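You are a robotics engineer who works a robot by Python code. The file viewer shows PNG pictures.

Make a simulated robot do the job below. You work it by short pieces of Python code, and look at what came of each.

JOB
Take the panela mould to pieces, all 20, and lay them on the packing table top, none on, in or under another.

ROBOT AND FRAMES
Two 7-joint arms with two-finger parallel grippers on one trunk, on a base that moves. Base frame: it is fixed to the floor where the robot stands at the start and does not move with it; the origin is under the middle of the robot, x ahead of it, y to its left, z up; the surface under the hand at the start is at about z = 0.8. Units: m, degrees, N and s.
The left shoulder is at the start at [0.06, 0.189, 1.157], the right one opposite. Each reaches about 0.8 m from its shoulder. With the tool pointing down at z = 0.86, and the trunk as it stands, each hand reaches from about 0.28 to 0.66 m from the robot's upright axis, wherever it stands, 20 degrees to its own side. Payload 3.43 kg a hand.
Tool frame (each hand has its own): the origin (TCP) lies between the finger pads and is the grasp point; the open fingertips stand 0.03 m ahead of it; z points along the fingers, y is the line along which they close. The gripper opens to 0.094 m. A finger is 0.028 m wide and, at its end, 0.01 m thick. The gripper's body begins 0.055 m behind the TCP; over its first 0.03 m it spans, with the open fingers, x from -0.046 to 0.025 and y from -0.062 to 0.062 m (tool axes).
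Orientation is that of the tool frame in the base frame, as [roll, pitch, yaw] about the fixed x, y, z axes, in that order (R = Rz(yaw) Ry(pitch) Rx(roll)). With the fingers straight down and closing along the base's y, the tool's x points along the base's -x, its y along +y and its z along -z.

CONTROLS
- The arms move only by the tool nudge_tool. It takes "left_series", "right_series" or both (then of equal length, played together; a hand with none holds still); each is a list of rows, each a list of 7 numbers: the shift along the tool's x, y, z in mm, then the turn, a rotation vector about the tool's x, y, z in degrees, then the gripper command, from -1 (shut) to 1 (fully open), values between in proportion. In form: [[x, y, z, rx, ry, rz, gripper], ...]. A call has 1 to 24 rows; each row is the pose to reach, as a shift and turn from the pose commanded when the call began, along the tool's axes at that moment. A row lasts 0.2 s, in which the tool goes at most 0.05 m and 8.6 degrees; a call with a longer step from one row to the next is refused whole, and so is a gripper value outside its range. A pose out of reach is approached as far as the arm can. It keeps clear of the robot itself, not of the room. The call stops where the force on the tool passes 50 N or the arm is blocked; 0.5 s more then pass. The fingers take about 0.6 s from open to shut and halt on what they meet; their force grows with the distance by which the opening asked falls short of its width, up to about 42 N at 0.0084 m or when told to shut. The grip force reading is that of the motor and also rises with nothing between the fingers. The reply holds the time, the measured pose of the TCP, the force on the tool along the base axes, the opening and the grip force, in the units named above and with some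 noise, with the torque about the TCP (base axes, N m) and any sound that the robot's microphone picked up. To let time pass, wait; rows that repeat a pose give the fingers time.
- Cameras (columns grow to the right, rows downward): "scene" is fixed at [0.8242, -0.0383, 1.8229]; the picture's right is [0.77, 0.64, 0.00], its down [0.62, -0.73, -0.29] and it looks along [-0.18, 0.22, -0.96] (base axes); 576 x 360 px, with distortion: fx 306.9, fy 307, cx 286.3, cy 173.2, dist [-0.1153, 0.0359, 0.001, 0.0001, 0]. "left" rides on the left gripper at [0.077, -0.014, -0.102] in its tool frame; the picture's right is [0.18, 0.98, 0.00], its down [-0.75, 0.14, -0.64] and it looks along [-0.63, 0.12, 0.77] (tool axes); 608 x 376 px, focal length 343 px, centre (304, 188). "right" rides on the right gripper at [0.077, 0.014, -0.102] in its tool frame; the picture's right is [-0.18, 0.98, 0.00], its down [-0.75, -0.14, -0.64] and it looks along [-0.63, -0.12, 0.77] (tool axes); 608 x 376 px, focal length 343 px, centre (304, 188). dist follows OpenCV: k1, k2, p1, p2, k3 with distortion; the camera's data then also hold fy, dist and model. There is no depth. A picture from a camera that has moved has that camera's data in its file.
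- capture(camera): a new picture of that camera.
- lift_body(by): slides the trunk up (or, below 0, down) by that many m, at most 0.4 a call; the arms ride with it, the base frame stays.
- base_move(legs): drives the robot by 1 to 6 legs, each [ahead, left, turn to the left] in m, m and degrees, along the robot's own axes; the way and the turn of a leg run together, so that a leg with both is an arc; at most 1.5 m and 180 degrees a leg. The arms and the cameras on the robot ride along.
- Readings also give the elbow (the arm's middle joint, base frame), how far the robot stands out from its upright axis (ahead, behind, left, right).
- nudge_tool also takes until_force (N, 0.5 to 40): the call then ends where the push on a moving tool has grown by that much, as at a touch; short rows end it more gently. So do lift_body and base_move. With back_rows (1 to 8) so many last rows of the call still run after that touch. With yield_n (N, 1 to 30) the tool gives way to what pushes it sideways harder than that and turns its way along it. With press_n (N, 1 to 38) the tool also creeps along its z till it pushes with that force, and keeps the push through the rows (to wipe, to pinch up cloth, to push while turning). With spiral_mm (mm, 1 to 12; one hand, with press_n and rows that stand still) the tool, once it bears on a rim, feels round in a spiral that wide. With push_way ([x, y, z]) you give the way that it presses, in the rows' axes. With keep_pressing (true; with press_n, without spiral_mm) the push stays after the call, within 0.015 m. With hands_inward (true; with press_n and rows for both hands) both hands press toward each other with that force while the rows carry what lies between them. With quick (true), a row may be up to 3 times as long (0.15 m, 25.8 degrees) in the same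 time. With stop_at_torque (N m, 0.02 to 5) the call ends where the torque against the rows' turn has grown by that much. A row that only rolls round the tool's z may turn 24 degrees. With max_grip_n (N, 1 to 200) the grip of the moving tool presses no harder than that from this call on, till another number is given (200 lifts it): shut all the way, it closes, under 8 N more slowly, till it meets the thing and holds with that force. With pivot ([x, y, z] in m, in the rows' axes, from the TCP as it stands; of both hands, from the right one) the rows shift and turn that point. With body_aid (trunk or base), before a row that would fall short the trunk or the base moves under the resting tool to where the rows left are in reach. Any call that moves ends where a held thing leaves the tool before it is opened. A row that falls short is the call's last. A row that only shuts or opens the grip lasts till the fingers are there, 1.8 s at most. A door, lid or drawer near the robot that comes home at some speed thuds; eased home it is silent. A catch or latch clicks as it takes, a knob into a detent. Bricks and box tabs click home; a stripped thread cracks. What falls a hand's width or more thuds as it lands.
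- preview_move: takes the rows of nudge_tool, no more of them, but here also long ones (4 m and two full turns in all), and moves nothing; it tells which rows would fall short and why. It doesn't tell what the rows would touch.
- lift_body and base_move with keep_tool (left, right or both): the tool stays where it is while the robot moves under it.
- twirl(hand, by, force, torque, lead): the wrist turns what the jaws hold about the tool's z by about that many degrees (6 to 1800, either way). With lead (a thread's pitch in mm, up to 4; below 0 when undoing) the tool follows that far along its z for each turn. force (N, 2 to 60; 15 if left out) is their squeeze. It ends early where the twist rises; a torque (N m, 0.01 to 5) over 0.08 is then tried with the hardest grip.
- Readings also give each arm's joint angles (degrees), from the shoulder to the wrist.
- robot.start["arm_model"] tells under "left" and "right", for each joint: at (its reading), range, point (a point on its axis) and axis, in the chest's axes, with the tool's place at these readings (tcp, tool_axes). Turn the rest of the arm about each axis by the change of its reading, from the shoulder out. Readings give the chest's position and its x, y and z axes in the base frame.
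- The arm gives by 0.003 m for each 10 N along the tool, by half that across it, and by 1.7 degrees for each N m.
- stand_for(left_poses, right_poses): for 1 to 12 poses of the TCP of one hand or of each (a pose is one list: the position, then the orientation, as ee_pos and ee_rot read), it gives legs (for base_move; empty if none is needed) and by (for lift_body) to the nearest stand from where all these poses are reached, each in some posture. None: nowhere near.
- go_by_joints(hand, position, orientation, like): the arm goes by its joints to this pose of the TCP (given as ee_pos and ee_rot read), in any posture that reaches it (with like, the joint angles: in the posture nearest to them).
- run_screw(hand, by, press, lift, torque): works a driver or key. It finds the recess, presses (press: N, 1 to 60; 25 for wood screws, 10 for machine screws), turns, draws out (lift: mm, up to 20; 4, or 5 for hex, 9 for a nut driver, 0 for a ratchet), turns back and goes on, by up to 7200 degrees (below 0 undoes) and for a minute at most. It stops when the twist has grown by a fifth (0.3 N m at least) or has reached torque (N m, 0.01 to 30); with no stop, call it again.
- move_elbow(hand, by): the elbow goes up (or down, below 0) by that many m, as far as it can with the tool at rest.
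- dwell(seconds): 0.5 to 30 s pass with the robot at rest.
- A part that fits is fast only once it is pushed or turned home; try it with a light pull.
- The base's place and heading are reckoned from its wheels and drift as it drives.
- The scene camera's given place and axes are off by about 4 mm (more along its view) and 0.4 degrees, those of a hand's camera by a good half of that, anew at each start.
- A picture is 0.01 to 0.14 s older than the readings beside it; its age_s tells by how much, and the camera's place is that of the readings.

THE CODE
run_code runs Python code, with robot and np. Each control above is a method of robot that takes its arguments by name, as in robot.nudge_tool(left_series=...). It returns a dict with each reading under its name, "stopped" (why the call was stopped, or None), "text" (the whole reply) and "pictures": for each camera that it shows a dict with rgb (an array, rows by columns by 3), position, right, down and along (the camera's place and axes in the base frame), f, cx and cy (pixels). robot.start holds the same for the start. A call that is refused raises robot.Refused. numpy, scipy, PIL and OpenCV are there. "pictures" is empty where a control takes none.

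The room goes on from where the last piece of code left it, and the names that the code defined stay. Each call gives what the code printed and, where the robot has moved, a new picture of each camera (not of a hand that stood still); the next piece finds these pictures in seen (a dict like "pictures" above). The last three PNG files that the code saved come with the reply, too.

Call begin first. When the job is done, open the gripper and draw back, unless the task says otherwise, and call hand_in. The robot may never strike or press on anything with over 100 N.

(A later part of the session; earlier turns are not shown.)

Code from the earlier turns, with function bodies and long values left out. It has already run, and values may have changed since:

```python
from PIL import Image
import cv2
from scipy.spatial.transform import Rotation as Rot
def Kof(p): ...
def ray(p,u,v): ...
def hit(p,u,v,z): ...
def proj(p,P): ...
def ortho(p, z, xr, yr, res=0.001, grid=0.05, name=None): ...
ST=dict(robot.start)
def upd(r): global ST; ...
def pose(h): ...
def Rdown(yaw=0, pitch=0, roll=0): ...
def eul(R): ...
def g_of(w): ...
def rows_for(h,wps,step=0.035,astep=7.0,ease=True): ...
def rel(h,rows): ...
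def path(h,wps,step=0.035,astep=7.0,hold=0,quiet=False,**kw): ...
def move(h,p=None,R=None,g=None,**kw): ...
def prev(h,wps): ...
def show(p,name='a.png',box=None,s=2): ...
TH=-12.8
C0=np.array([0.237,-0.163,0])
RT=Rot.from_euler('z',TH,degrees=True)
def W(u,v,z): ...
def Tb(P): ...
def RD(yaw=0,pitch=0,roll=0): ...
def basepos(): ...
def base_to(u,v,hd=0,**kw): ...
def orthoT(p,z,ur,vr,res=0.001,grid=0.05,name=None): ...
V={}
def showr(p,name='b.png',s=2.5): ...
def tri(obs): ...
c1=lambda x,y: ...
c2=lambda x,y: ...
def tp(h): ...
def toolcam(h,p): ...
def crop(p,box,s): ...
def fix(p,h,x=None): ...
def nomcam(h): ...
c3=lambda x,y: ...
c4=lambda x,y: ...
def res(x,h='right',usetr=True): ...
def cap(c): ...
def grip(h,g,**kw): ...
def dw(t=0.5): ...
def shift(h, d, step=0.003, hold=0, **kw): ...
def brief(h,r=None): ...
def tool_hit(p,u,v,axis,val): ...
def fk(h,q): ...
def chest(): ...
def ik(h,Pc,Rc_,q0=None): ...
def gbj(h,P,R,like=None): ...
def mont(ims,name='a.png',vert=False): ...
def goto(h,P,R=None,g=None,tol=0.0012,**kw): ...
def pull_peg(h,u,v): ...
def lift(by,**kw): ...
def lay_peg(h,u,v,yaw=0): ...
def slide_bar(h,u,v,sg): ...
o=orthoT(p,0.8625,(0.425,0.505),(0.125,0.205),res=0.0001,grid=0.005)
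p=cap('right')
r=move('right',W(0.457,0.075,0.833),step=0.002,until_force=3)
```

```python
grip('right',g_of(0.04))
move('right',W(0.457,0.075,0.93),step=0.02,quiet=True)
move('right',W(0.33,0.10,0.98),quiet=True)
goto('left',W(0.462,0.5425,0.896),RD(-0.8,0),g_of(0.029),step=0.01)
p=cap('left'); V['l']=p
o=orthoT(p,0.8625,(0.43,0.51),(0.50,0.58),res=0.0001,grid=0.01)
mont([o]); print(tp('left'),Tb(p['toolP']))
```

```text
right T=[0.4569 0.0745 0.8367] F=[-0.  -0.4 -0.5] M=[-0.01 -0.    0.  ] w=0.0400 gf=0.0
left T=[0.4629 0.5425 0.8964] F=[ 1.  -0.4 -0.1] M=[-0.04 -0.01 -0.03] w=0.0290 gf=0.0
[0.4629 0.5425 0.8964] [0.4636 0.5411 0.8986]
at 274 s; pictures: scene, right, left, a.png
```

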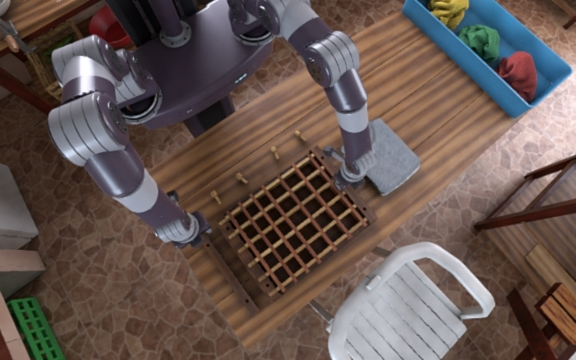

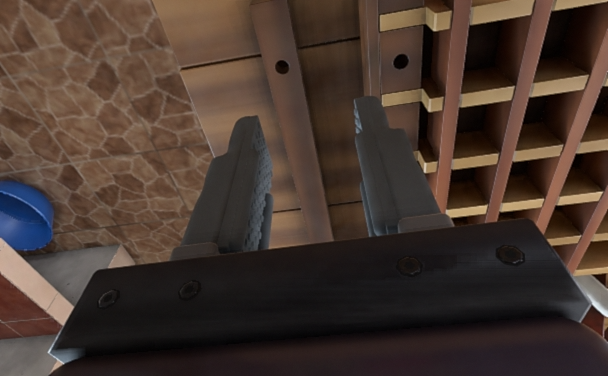

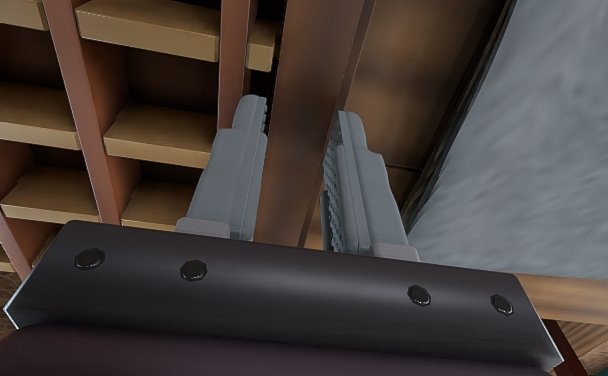

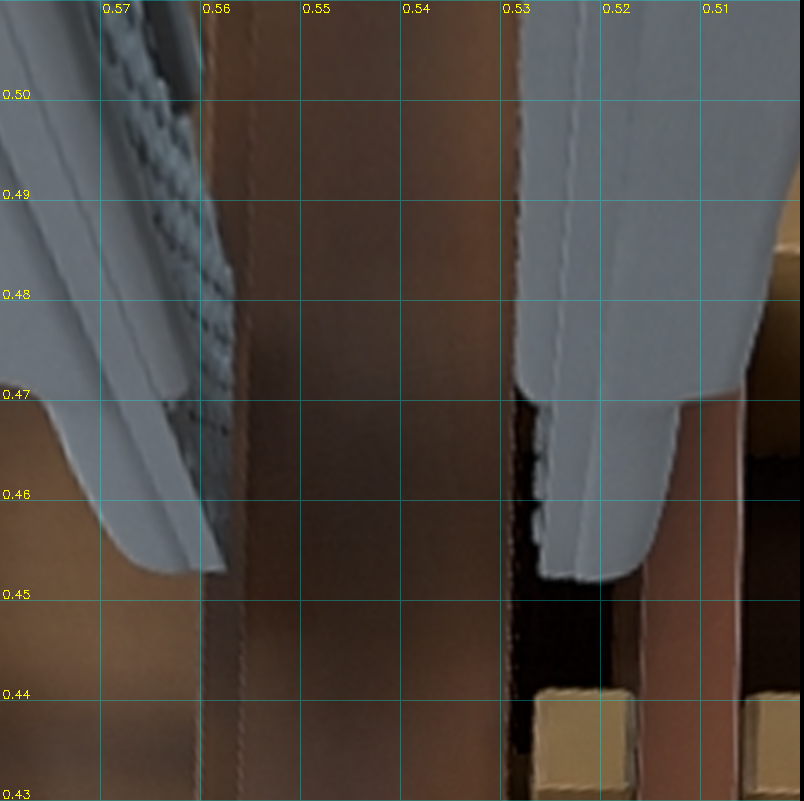

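```python
shift('left',(0,0.0019,0),hold=1)
r=shift('left',(0,0,-0.0135),step=0.001,until_force=4,hold=1)
if not r['stopped']:
    grip('left',-1,max_grip_n=200); zg=tp('left')[2]
    r=shift('left',(0,0,0.01),step=0.001,until_force=8,hold=1)
    if not r['stopped']: shift('left',(0,0,0.05),step=0.005,until_force=5)
prev('left',[(W(0.40,0.6,0.95),RD(0,0),None),(W(0.255,0.765,0.95),RD(90,0),None),(W(0.255,0.765,0.84),RD(90,0),None)])
```

```text
left T=[0.4611 0.5435 0.8968] F=[0.3 0.1 0.1] M=[0.02 0.   0.02] w=0.0290 gf=0.1
left T=[0.4617 0.5445 0.8827] F=[0. 0. 0.] M=[-0.01 -0.01  0.02] w=0.0290 gf=0.1
left T=[0.4619 0.5445 0.8826] F=[-0.2 -1.6  2.2] M=[-0.05 -0.06 -0.07] w=0.0260 gf=41.8
left T=[0.4613 0.5434 0.893 ] F=[-0.6 -0.4 -0.3] M=[-0.02  0.03 -0.01] w=0.0260 gf=42.2
left T=[0.4624 0.5444 0.9422] F=[-0.9 -0.1 -0.9] M=[ 0.02 -0.03 -0.01] w=0.0260 gf=41.9
every row is in reach
at 284 s; pictures: scene, left
```

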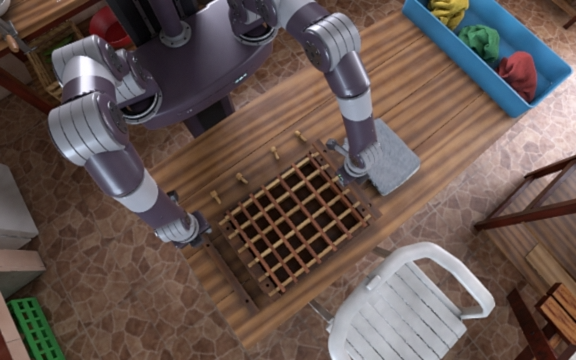

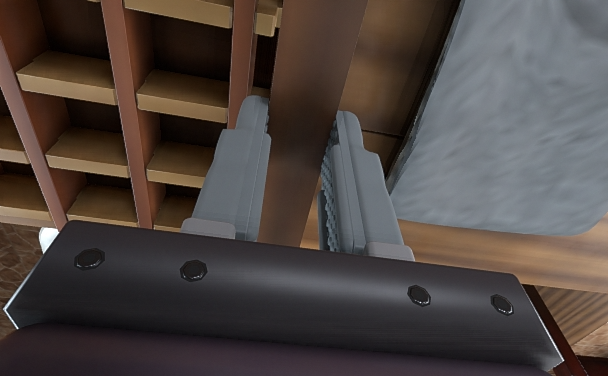

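```python
path('left',[(W(0.42,0.6,0.96),RD(0,0),None),(W(0.25,0.76,0.96),RD(90,0),None)],step=0.02,astep=5)
goto('left',W(0.25,0.76,0.86),RD(90,0),step=0.01)
r=move('left',W(0.25,0.76,0.831),step=0.002,until_force=3)
if r['stopped'] and tp('left')[2]<0.84:
    grip('left',g_of(0.04)); move('left',W(0.25,0.76,0.96),step=0.02,quiet=True)
    move('left',W(0.3,1.0,1.0),RD(70,10)); V['bk']=cap('left')
orthoT(cap('scene'),0.8,(-0.1,0.75),(-0.1,1.4),grid=0.1,name='a.png');
```

```text
left T=[0.2496 0.7608 0.9588] F=[ 0.9  0.3 -0.9] M=[ 0.01 -0.01  0.  ] w=0.0260 gf=41.7
left T=[0.2494 0.7625 0.8606] F=[ 0.3 -0.8 -1.6] M=[ 0.01  0.02 -0.02] w=0.0260 gf=42.3
left T=[0.2505 0.7587 0.8371] F=[-0.4  0.4 -1.4] M=[-0.02 -0.01 -0.03] w=0.0260 gf=42.0 STOP:stopped in row 14 (left hand): the force on the tool changed by as much as was asked; the commanded pose now l
left T=[0.2505 0.7597 0.836 ] F=[-0.1  0.1 -0.8] M=[ 0.01  0.01 -0.03] w=0.0399 gf=0.2
left T=[0.2991 0.9999 0.9996] F=[-0.3  0.8  1.5] M=[ 0.01 -0.03  0.  ] w=0.0399 gf=0.0
at 301 s; pictures: scene, left, a.png
```

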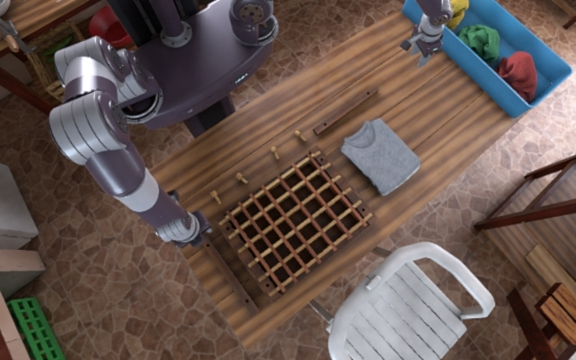

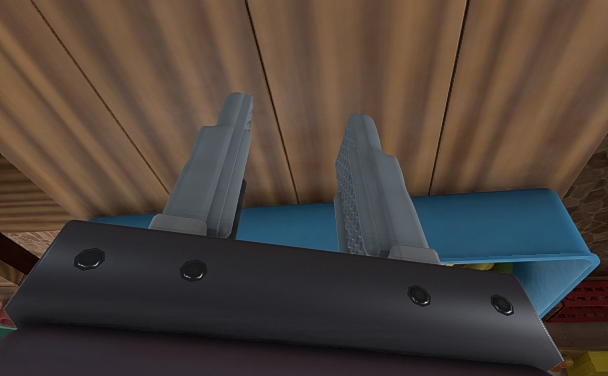

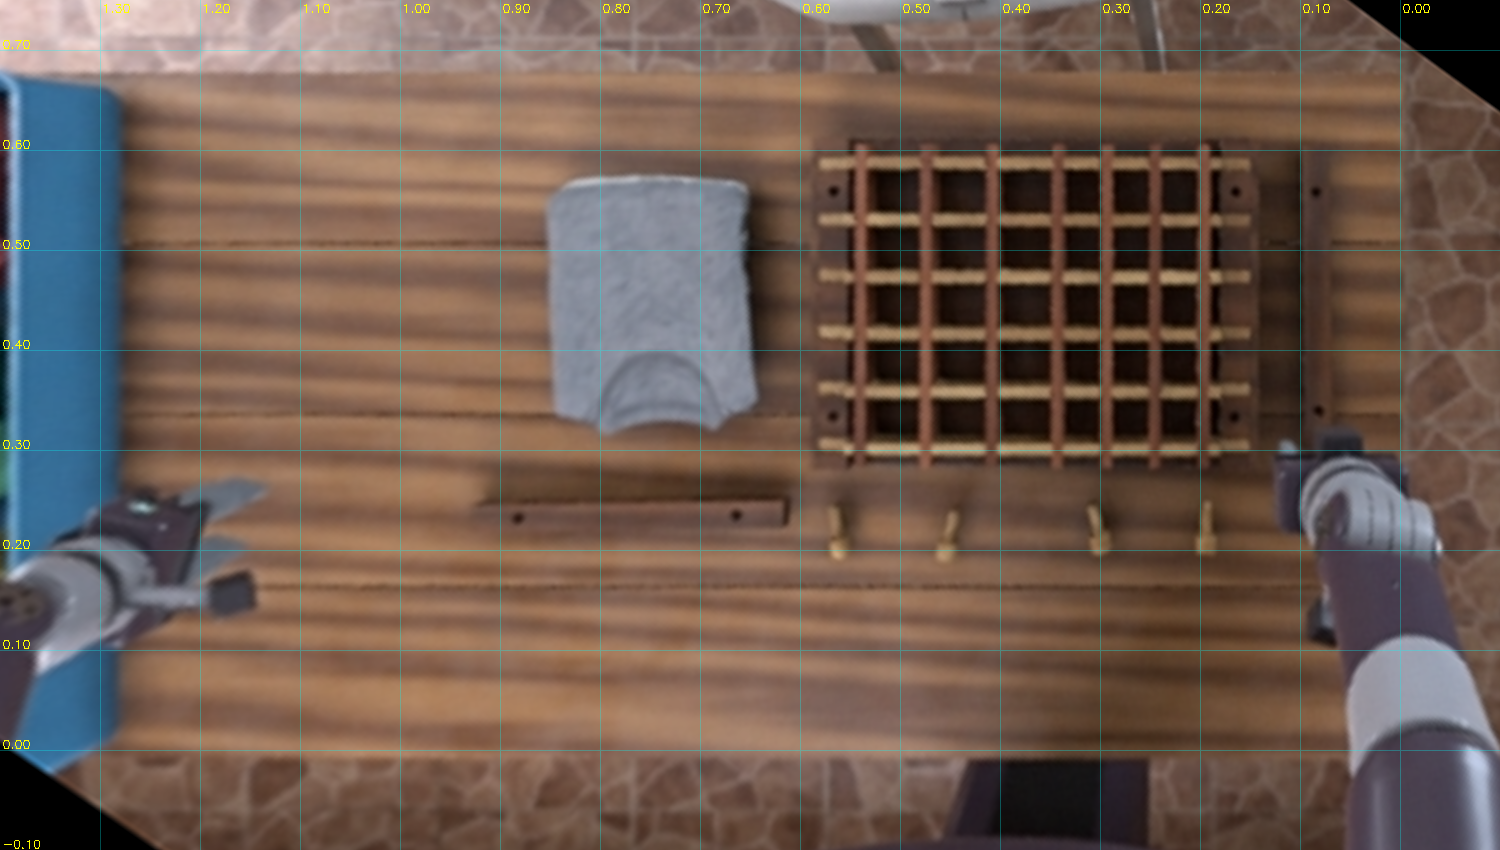

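```python
for uv in [(300,204),(545,189),(110,217)]: print(Tb(hit(V['bk'],*uv,0.8)))
print([Tb(hit(V['bk'],598,258,z)) for z in (0.88,0.9,0.92)],[Tb(hit(V['bk'],450,264,z)) for z in (0.88,0.9,0.92)])
move('left',W(0.36,0.7,1.0),RD(20,0),quiet=True)
goto('left',W(0.455,0.48,0.95),RD(0,0),g_of(0.094)); V['l']=cap('left')
mont([orthoT(V['l'],0.863,(0.40,0.60),(0.30,0.60),res=0.00025,grid=0.01)])
```

```text
[0.3532 1.2757 0.8   ]
[0.0405 1.284  0.8   ]
[0.6385 1.2714 0.8   ]
[array([0.0021, 1.32  , 0.88  ]), array([0.029 , 1.2801, 0.9   ]), array([0.0559, 1.2401, 0.92  ])] [array([0.1689, 1.3167, 0.88  ]), array([0.1796, 1.277 , 0.9   ]), array([0.1903, 1.2374, 0.92  ])]
left T=[0.4553 0.4797 0.9498] F=[ 0.1  0.5 -1.3] M=[-0.01 -0.03  0.  ] w=0.0941 gf=0.1
at 306 s; pictures: scene, left, a.png
```

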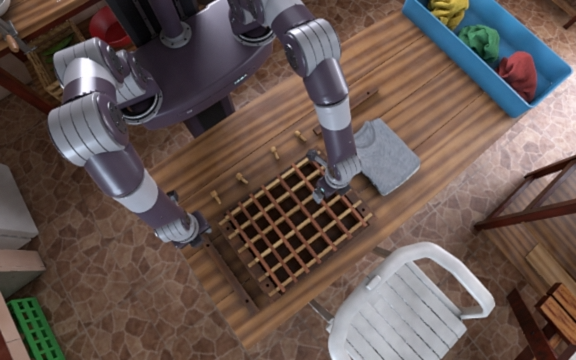

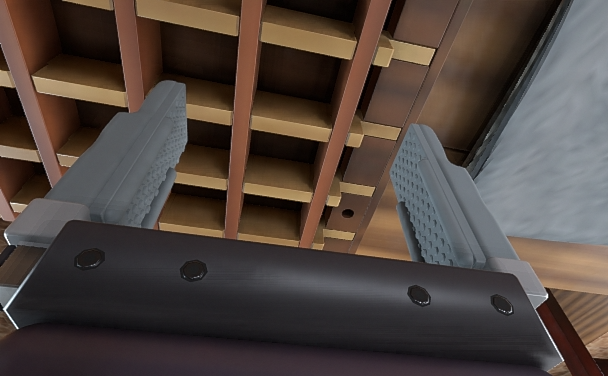

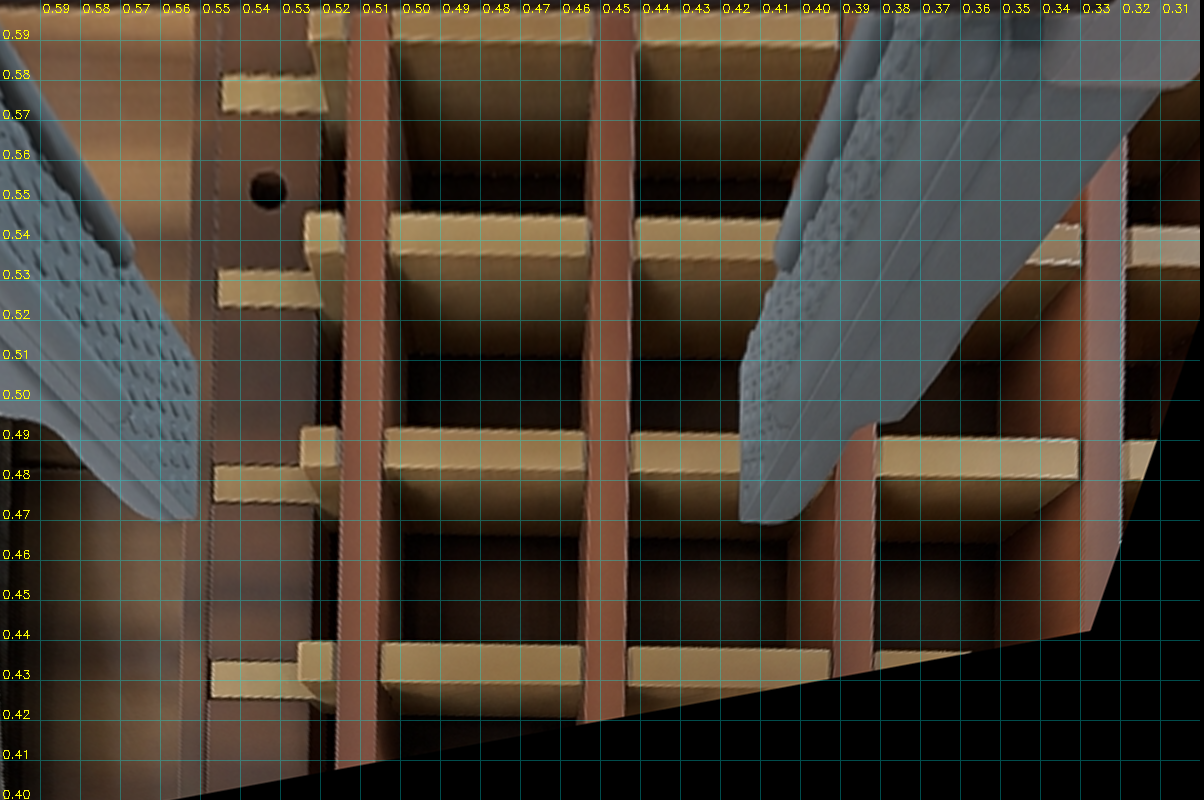

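```python
path('left',[(W(0.3,0.8,1.0),RD(30,0),None),(W(0.05,0.93,1.0),RD(45,0),None),(W(-0.12,0.93,0.97),RD(45,0),None),(W(-0.12,0.93,0.86),RD(20,8),None)])
V['u1']=cap('left')
move('left',R=RD(65,15)); V['u2']=cap('left')
mont([V['u1']['rgb'][::-1,::-1],V['u2']['rgb'][::-1,::-1]])
for q in (V['u1'],V['u2']): print(proj(q,[W(0.06,v,0.1) for v in (0.7,0.8,0.9,1.0,1.2)]))
```

```text
left T=[-0.1207  0.9317  0.8586] F=[-0.  -0.7 -0.3] M=[ 0.01 -0.03  0.  ] w=0.0941 gf=0.1
left T=[-0.1231  0.932   0.8606] F=[-0.3 -0.1 -0.1] M=[0.02 0.01 0.  ] w=0.0941 gf=0.0
[[162.6187 -91.9616]
 [211.8651 -60.6352]
 [256.3266 -32.3526]
 [296.6682  -6.6907]
 [367.0882  38.1045]]
[[ 142.6113 -401.599 ]
 [ 184.1706 -271.9289]
 [ 214.6183 -176.9283]
 [ 237.8852 -104.3325]
 [ 271.0987   -0.7022]]
at 316 s; pictures: scene, left, a.png
```

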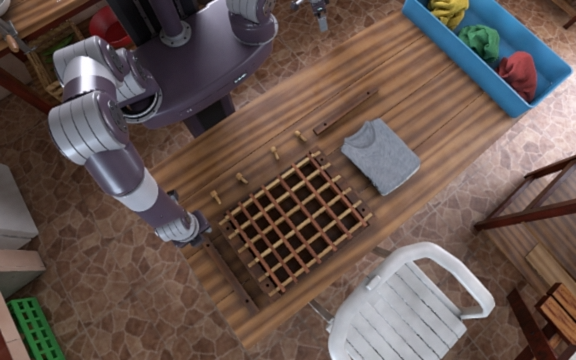

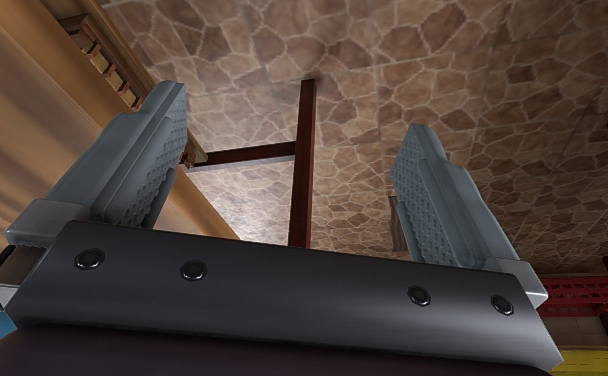

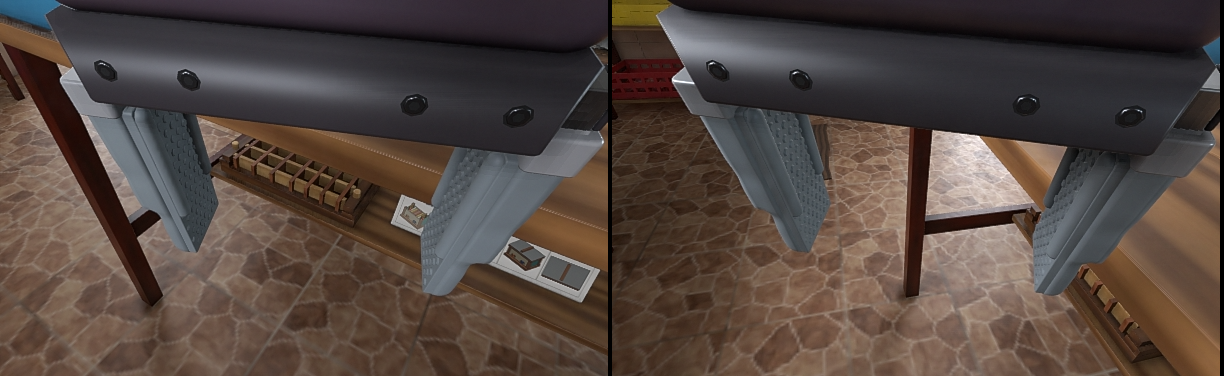

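```python
print(Tb(hit(V['u2'],308,80,0)))
im=V['u1']['rgb'][::-1,::-1]; Image.fromarray(im[120:240,195:395]).resize((1400,840),Image.LANCZOS).save('a.png')
path('left',[(W(-0.12,0.93,0.99),RD(45,0),None),(W(0.05,0.93,1.0),RD(45,0),None),(W(0.3,0.75,1.0),RD(20,0),None),(W(0.46,0.51,0.95),RD(0,0),g_of(0.07))]); print(ST['left_joint angles'])
```

```text
[0.0499 1.515  0.    ]
left T=[0.4595 0.5108 0.9503] F=[0.2 0.8 0.3] M=[-0.   -0.03  0.01] w=0.0698 gf=0.1
[-6.0, 58.7, 5.8, 82.9, -0.1, 32.6, 5.9]
at 323 s; pictures: scene, left, a.png
```

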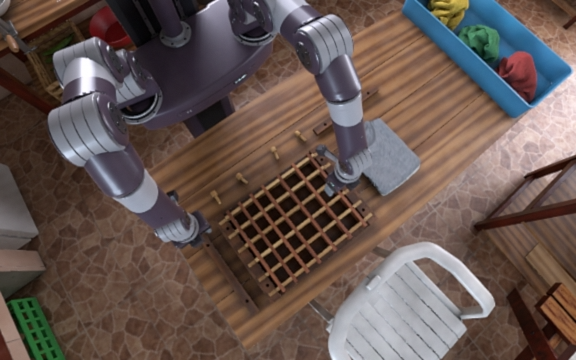

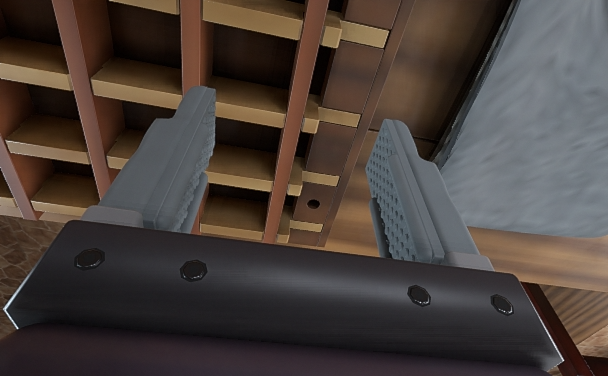

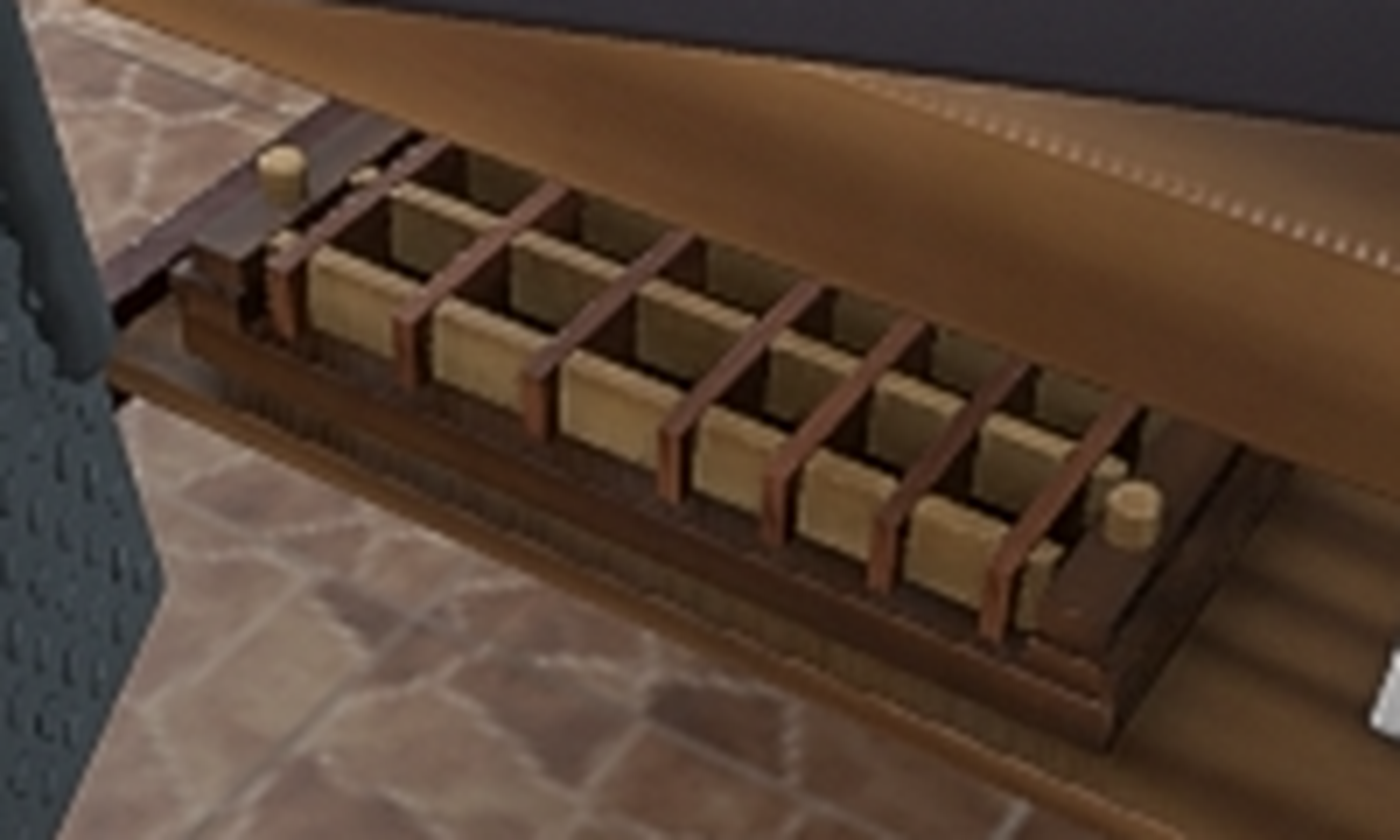

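```python
def pick_slat(h,u,v,yaw,ztip=0.849,w=0.026,fmax=10):
    goto(h,W(u,v,0.905),RD(yaw,0),g_of(w),step=0.015)
    r=move(h,W(u,v,ztip+0.03),RD(yaw,0),step=0.003,until_force=4,hold=1)
    if r['stopped']: return False
    grip(h,-1,max_grip_n=200); ZG[h]=tp(h)[2]
    if not 0.006<ST[h+'_grip_width']<0.012: print('bad width'); return False
    r=shift(h,(0,0,0.006),step=0.001,until_force=fmax,hold=1)
    return not r['stopped']
ZG={}
ok=pick_slat('left',0.4615,0.510,-1.1)
p=cap('left'); show(p,'a.png',s=2)
```

```text
left T=[0.4631 0.5103 0.9044] F=[-0.1 -0.1 -1.1] M=[-0.02 -0.01  0.  ] w=0.0260 gf=0.0
left T=[0.461  0.5108 0.8795] F=[ 0.2 -0.7 -0.6] M=[-0.01 -0.    0.  ] w=0.0260 gf=0.1
left T=[0.4621 0.5104 0.8795] F=[-1.1  2.9 -0.1] M=[ 0.06 -0.01  0.2 ] w=0.0089 gf=41.6
left T=[0.4628 0.5113 0.8845] F=[-0.7  3.5 -1.9] M=[0.06 0.14 0.25] w=0.0089 gf=41.9
at 330 s; pictures: scene, left, a.png
```

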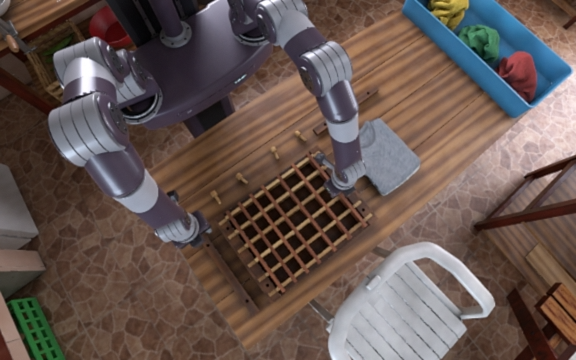

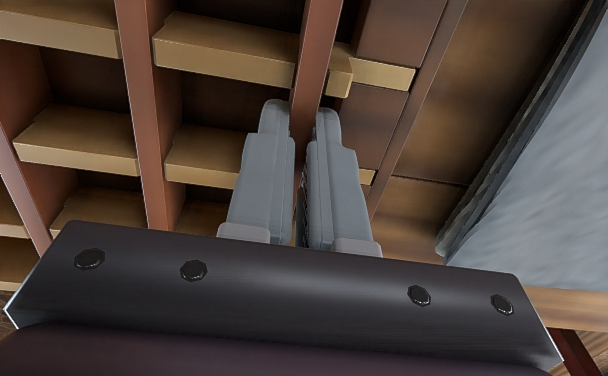

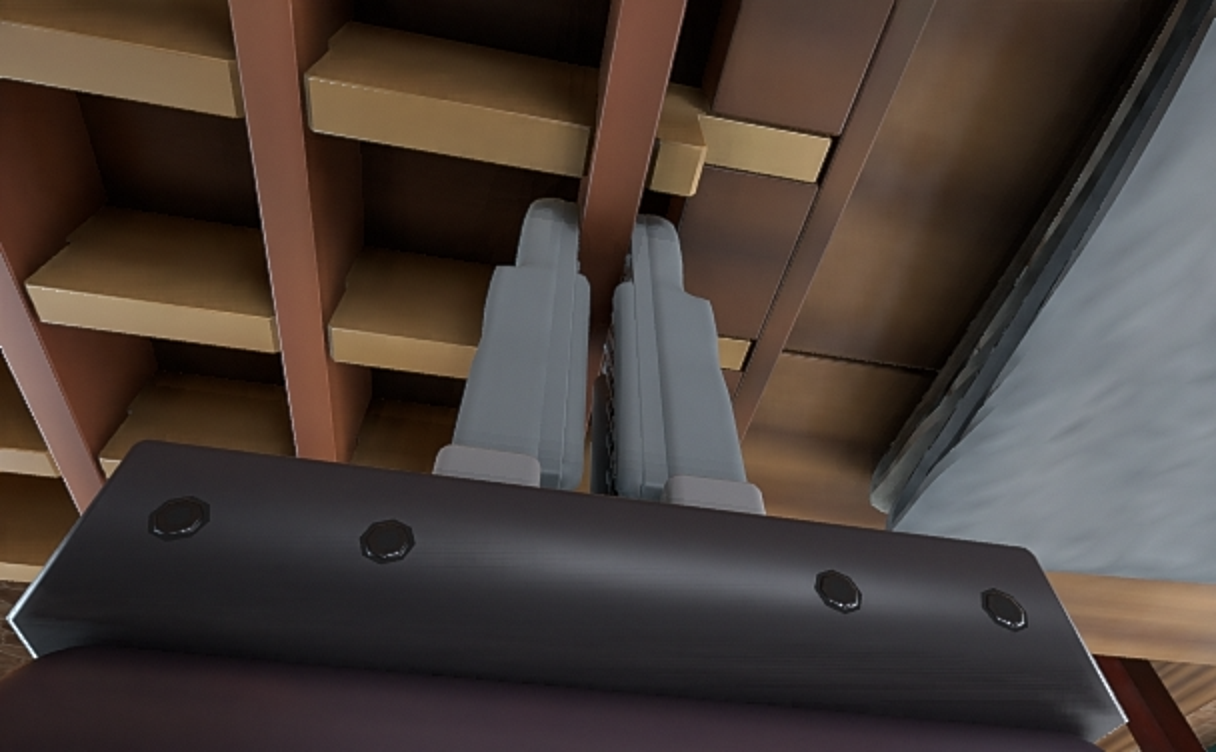

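```python
def relax(h,n=2):
    for i in range(n):
        dw(0.5); F=np.array(ST[h+'_ft_force']); M=np.array(ST[h+'_moment'])
        if np.hypot(*F[:2])<1.5 and abs(M[2])<0.08: break
        p0,R0=pose(h); d=np.array([F[0],F[1],0])*0.00022
        move(h,p0+d,Rot.from_euler('z',M[2]*2.2,degrees=True)*R0,hold=1,quiet=True)
    brief(h)
def draw_out(h,tot=0.04):
    for d in (0.008,0.008):
        relax(h); r=shift(h,(0,0,d),step=0.001,until_force=7,hold=1)
        if r['stopped']: return False
    r=shift(h,(0,0,tot-0.016),step=0.003,until_force=6,hold=1)
    return not r['stopped']
ok=draw_out('left',0.05); dw(1); brief('left')
p=cap('left'); show(p,'a.png',s=2)
```

```text
left T=[0.4621 0.512  0.8859] F=[-1.3  0.5 -0.4] M=[-0.02  0.02 -0.02] w=0.0089 gf=41.9
left T=[0.4616 0.5117 0.8945] F=[-0.9 -0.9 -1.6] M=[-0.    0.01 -0.02] w=0.0089 gf=41.7
left T=[0.4616 0.5117 0.8945] F=[ 0.4 -0.5  0.5] M=[-0.02  0.01  0.04] w=0.0089 gf=41.7
left T=[0.4609 0.511  0.9013] F=[ 0.6  0.2 -1.5] M=[-0.03  0.    0.  ] w=0.0089 gf=42.1
left T=[0.4619 0.5128 0.9349] F=[ 0.1 -0.2 -0.8] M=[-0.03  0.02  0.  ] w=0.0089 gf=42.0
left T=[0.4619 0.5127 0.9347] F=[-0.4  0.4  0.9] M=[0.03 0.01 0.03] w=0.0089 gf=41.7
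at 341 s; pictures: scene, left, a.png
```

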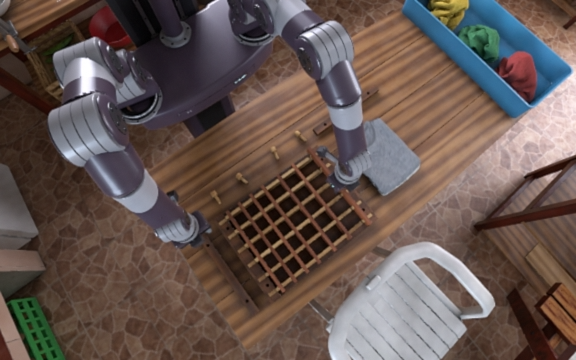

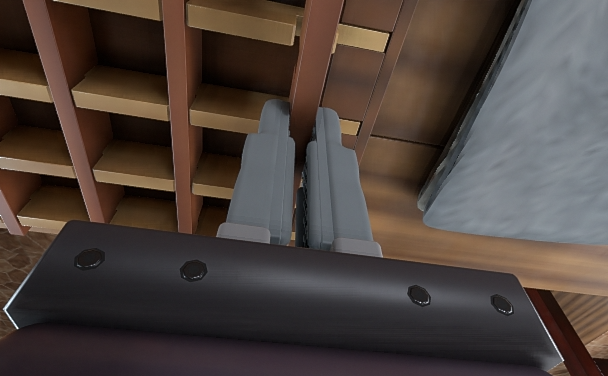

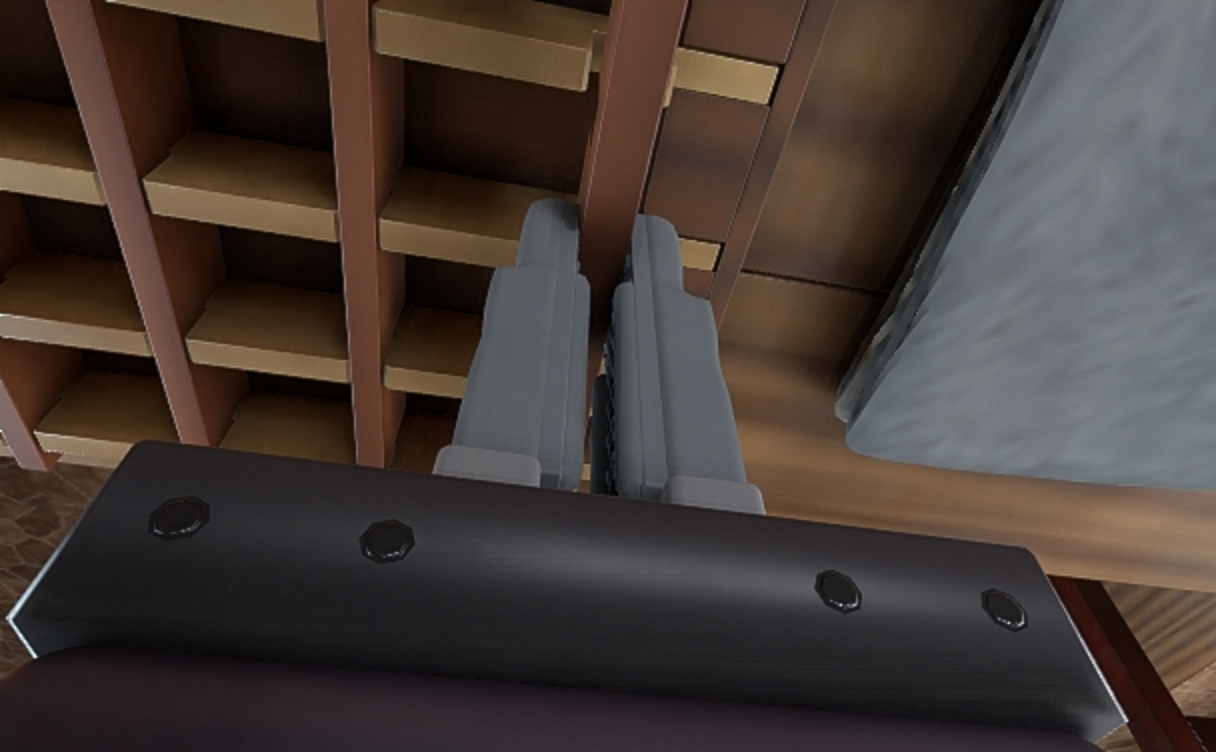

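```python
move('left',W(0.44,0.53,0.99),step=0.02,quiet=True)
base_to(-0.07,0.85)
move('left',W(0.42,1.07,0.99),RD(90,0),step=0.02,astep=6)
print(ST['left_joint angles'])
gbj('left',W(0.48,1.08,0.98),RD(90,0,-45))
goto('left',W(0.545,1.085,0.88),RD(90,0,-45),step=0.015); print(ST['left_joint angles'])
```

```text
base (array([-0.0671,  0.8491]), 0.3000000000000007) stop None
left T=[0.4202 1.0713 0.9889] F=[-0.  -0.4 -0.1] M=[-0.    0.02 -0.02] w=0.0089 gf=42.0
[4.4, 45.7, 11.3, 93.8, 0.6, 29.1, 84.7]
left T=[0.4805 1.0797 0.9787] F=[-0.2 -0.5 -1.5] M=[-0.   -0.03 -0.02] w=0.0089 gf=41.9
[6.9, 34.7, 37.1, 95.7, -9.6, -32.7, 93.1]
left T=[0.5454 1.0848 0.8804] F=[-1.1  0.  -0.7] M=[-0.01  0.02 -0.01] w=0.0089 gf=42.3
[6.3, 60.3, 31.2, 71.3, -9.2, -28.4, 93.9]
at 353 s; pictures: scene, right, left
```

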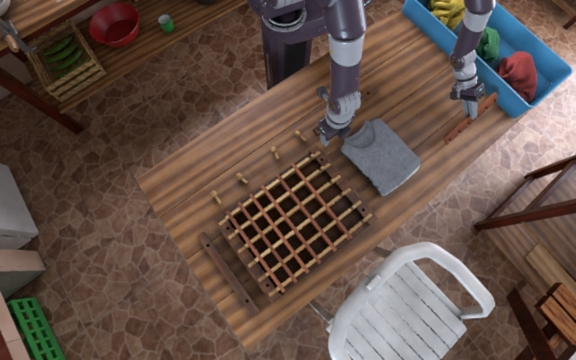

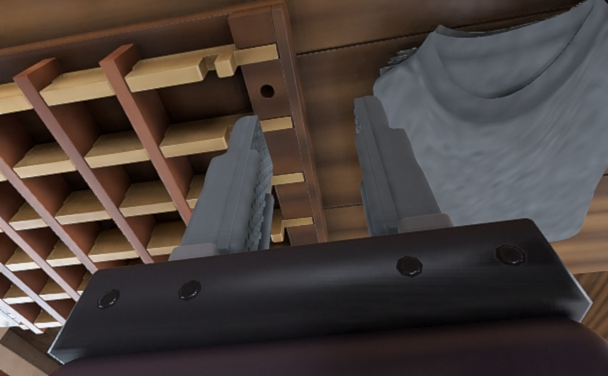

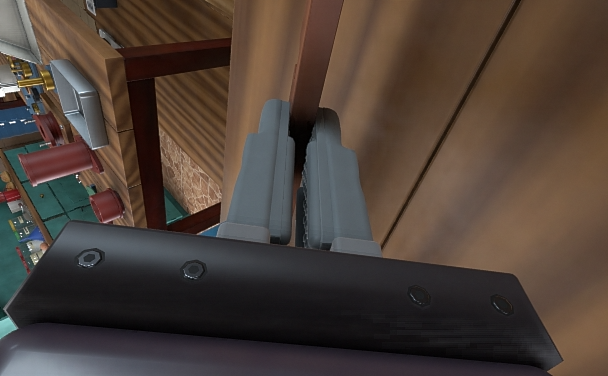

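```python
h='left'
move(h,W(0.545,1.085,0.85),step=0.008,until_force=5)
r=move(h,W(0.545,1.085,0.835),step=0.0015,until_force=2.5)
pa=cap(h)
if r['stopped']:
    grip(h,g_of(0.019)); pb=cap(h)
    P=tp(h)
    path(h,[(W(P[0]-0.006,P[1],0.8375),None,None),(W(P[0]-0.014,P[1],0.8375),None,None)],step=0.002,until_force=4); pc=cap(h)
    move(h,W(P[0]-0.032,P[1],0.8375),step=0.002,until_force=4); pd=cap(h)
    mont([crop(q,(200,0,420,230),2) for q in (pa,pb,pc,pd)])
```

```text
left T=[0.5466 1.0857 0.8506] F=[ 0.1  0.1 -1.3] M=[0.01 0.   0.  ] w=0.0089 gf=42.4
left T=[0.5443 1.0828 0.839 ] F=[-0.9  0.5  0.1] M=[ 0.17 -0.03  0.05] w=0.0089 gf=41.8 STOP:stopped in row 10 (left hand): the force on the tool changed by as much as was asked; the commanded pose now l
left T=[0.5444 1.0833 0.8388] F=[0.3 0.5 0.1] M=[ 0.01 -0.01  0.  ] w=0.0190 gf=0.1
left T=[0.5287 1.0837 0.837 ] F=[ 0.6 -0.7 -0.9] M=[ 0.02  0.04 -0.02] w=0.0190 gf=0.1
left T=[0.5116 1.0841 0.84  ] F=[ 0.7  0.3 -0.3] M=[-0.03 -0.01 -0.01] w=0.0190 gf=0.1
at 362 s; pictures: scene, left, a.png
```

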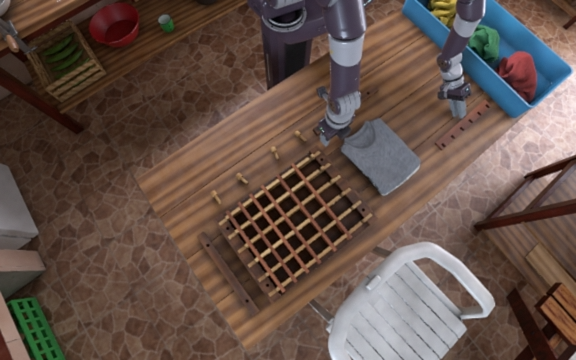

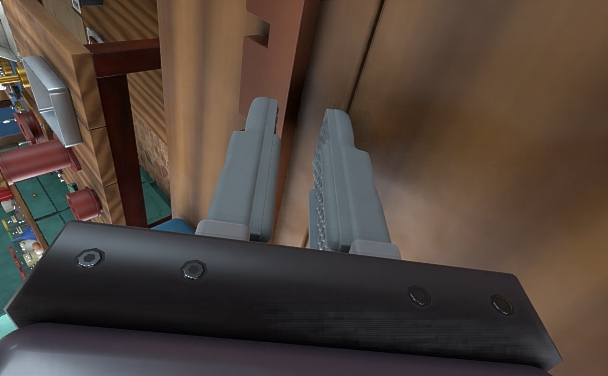

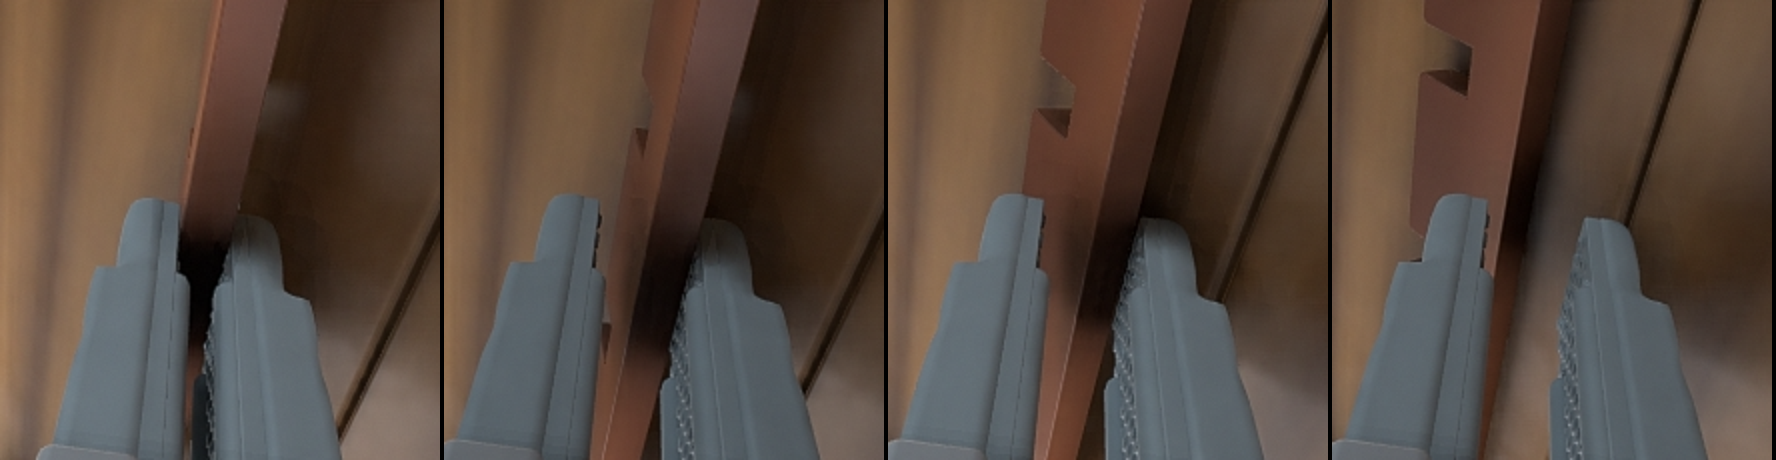

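```python
from scipy.ndimage import map_coordinates,gaussian_filter
from scipy.optimize import minimize
PU=0.3235+0.0543*np.arange(6); RV=0.1918+np.array([0,0.0458,0.0916,0.1374,0.1989,0.2604,0.3219]); UC=PU.mean(); VC=0.3527
pale_left=list(range(6))
def template():
    pts=[];nr=[]
    ed=[0.1768]+[x for v in RV for x in (v-0.0062,v+0.0062)]+[0.5287]
    for i in pale_left:
        u=PU[i]
        for a,b in zip(ed[::2],ed[1::2]):
            for v in np.arange(a+0.002,b-0.001,0.006):
                pts+=[(u-0.005,v),(u+0.005,v)]; nr+=[(1,0),(-1,0)]
            for du in(-0.003,-0.001,0.001,0.003):
                pts+=[(u+du,a),(u+du,b)]; nr+=[(0,1),(0,-1)]
    return np.array(pts),np.array(nr,float)
def localize(h,name='loc.png',apply=True,rng=0.016):
    global C0,TH,RT
    p=cap(h); res_=0.0005; ur=(0.28,0.64); vr=(0.13,0.58)
    o=orthoT(p,0.863,ur,vr,res=res_,grid=0).astype(float)
    m=np.zeros(p['rgb'].shape,np.uint8); m[2:215,2:-2]=255; q=dict(p); q['rgb']=m
    valid=(orthoT(q,0.863,ur,vr,res=res_,grid=0)[...,0]>250)&~((o[...,2]>0.85*o[...,0])&(o[...,2]>45))
    valid=cv2.erode(valid.astype(np.uint8),np.ones((5,5),np.uint8)).astype(float)
    I=gaussian_filter(o[...,1],0.8); pts,nr=template(); c=tp(h)[:2]+[0.03,0]
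    def tf(x,P):
        a=np.radians(x[2]); R=np.array([[np.cos(a),-np.sin(a)],[np.sin(a),np.cos(a)]]); return (P-c)@R.T+c+x[:2]/1000
    def rc(P): return np.array([(ur[1]-P[:,0])/res_,(vr[1]-P[:,1])/res_])
    def sc(x):
        a=rc(tf(x,pts+nr*0.001)); b=rc(tf(x,pts-nr*0.001))
        w=map_coordinates(valid,a,order=0)*map_coordinates(valid,b,order=0)
        d=map_coordinates(I,a,order=1)-map_coordinates(I,b,order=1)
        return -np.sum(w*np.tanh(d/50))
    g=np.arange(-rng*1000,rng*1000+.1,1.0)
    cand=sorted([(sc(np.array([a,b,t])),a,b,t) for t in(-1.2,0,1.2) for a in g for b in g])[:4]
    s=min([minimize(sc,np.array(k[1:]),method='Nelder-Mead',options=dict(initial_simplex=np.array(k[1:])+np.array([[0,0,0],[.7,0,0],[0,.7,0],[0,0,.5]]),xatol=0.03)) for k in cand],key=lambda s:s.fun)
    x=s.x; oo=cv2.resize(o.astype(np.uint8),None,fx=1.5,fy=1.5)
    for r_,c_ in rc(tf(x,pts)).T: cv2.circle(oo,(int(round((c_+.5)*1.5-.5)),int(round((r_+.5)*1.5-.5))),1,(0,255,0),-1)
    ys,xs=np.where(valid>0); oo=oo[int(ys.min()*1.5):int(ys.max()*1.5),int(xs.min()*1.5):int(xs.max()*1.5)]
    if name: Image.fromarray(oo).save(name)
    print('loc du,dv,dth',np.round(x,2),'score',round(-s.fun,1))
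    if apply:
        C0=W(*tf(x,np.zeros((1,2)))[0],0); TH=TH+x[2]; RT=Rot.from_euler('z',TH,degrees=True)
    return x,-s.fun
move('left',W(0.47,1.08,0.97),step=0.02,quiet=True)
gbj('left',W(0.40,1.05,1.0),RD(0,0))
base_to(-0.07,0.33)
goto('left',W(0.44,RV[5],0.945),RD(0,0),g_of(0.094))
localize('left',apply=False)
```

```text
left T=[0.3992 1.0508 1.0002] F=[ 0.4 -0.1 -1.5] M=[ 0.03  0.02 -0.01] w=0.0190 gf=0.0
[1.6, 38.0, 18.8, 95.1, -0.1, 28.2, -1.8]
base (array([-0.0694,  0.3387]), 0.8000000000000007) stop None
left T=[0.4402 0.4538 0.9445] F=[-0.5 -0.3  0.5] M=[ 0.02  0.   -0.02] w=0.0940 gf=0.1
loc du,dv,dth [ 2.05 -3.52 -1.21] score 161.5
at 371 s; pictures: scene, right, left, loc.png
```

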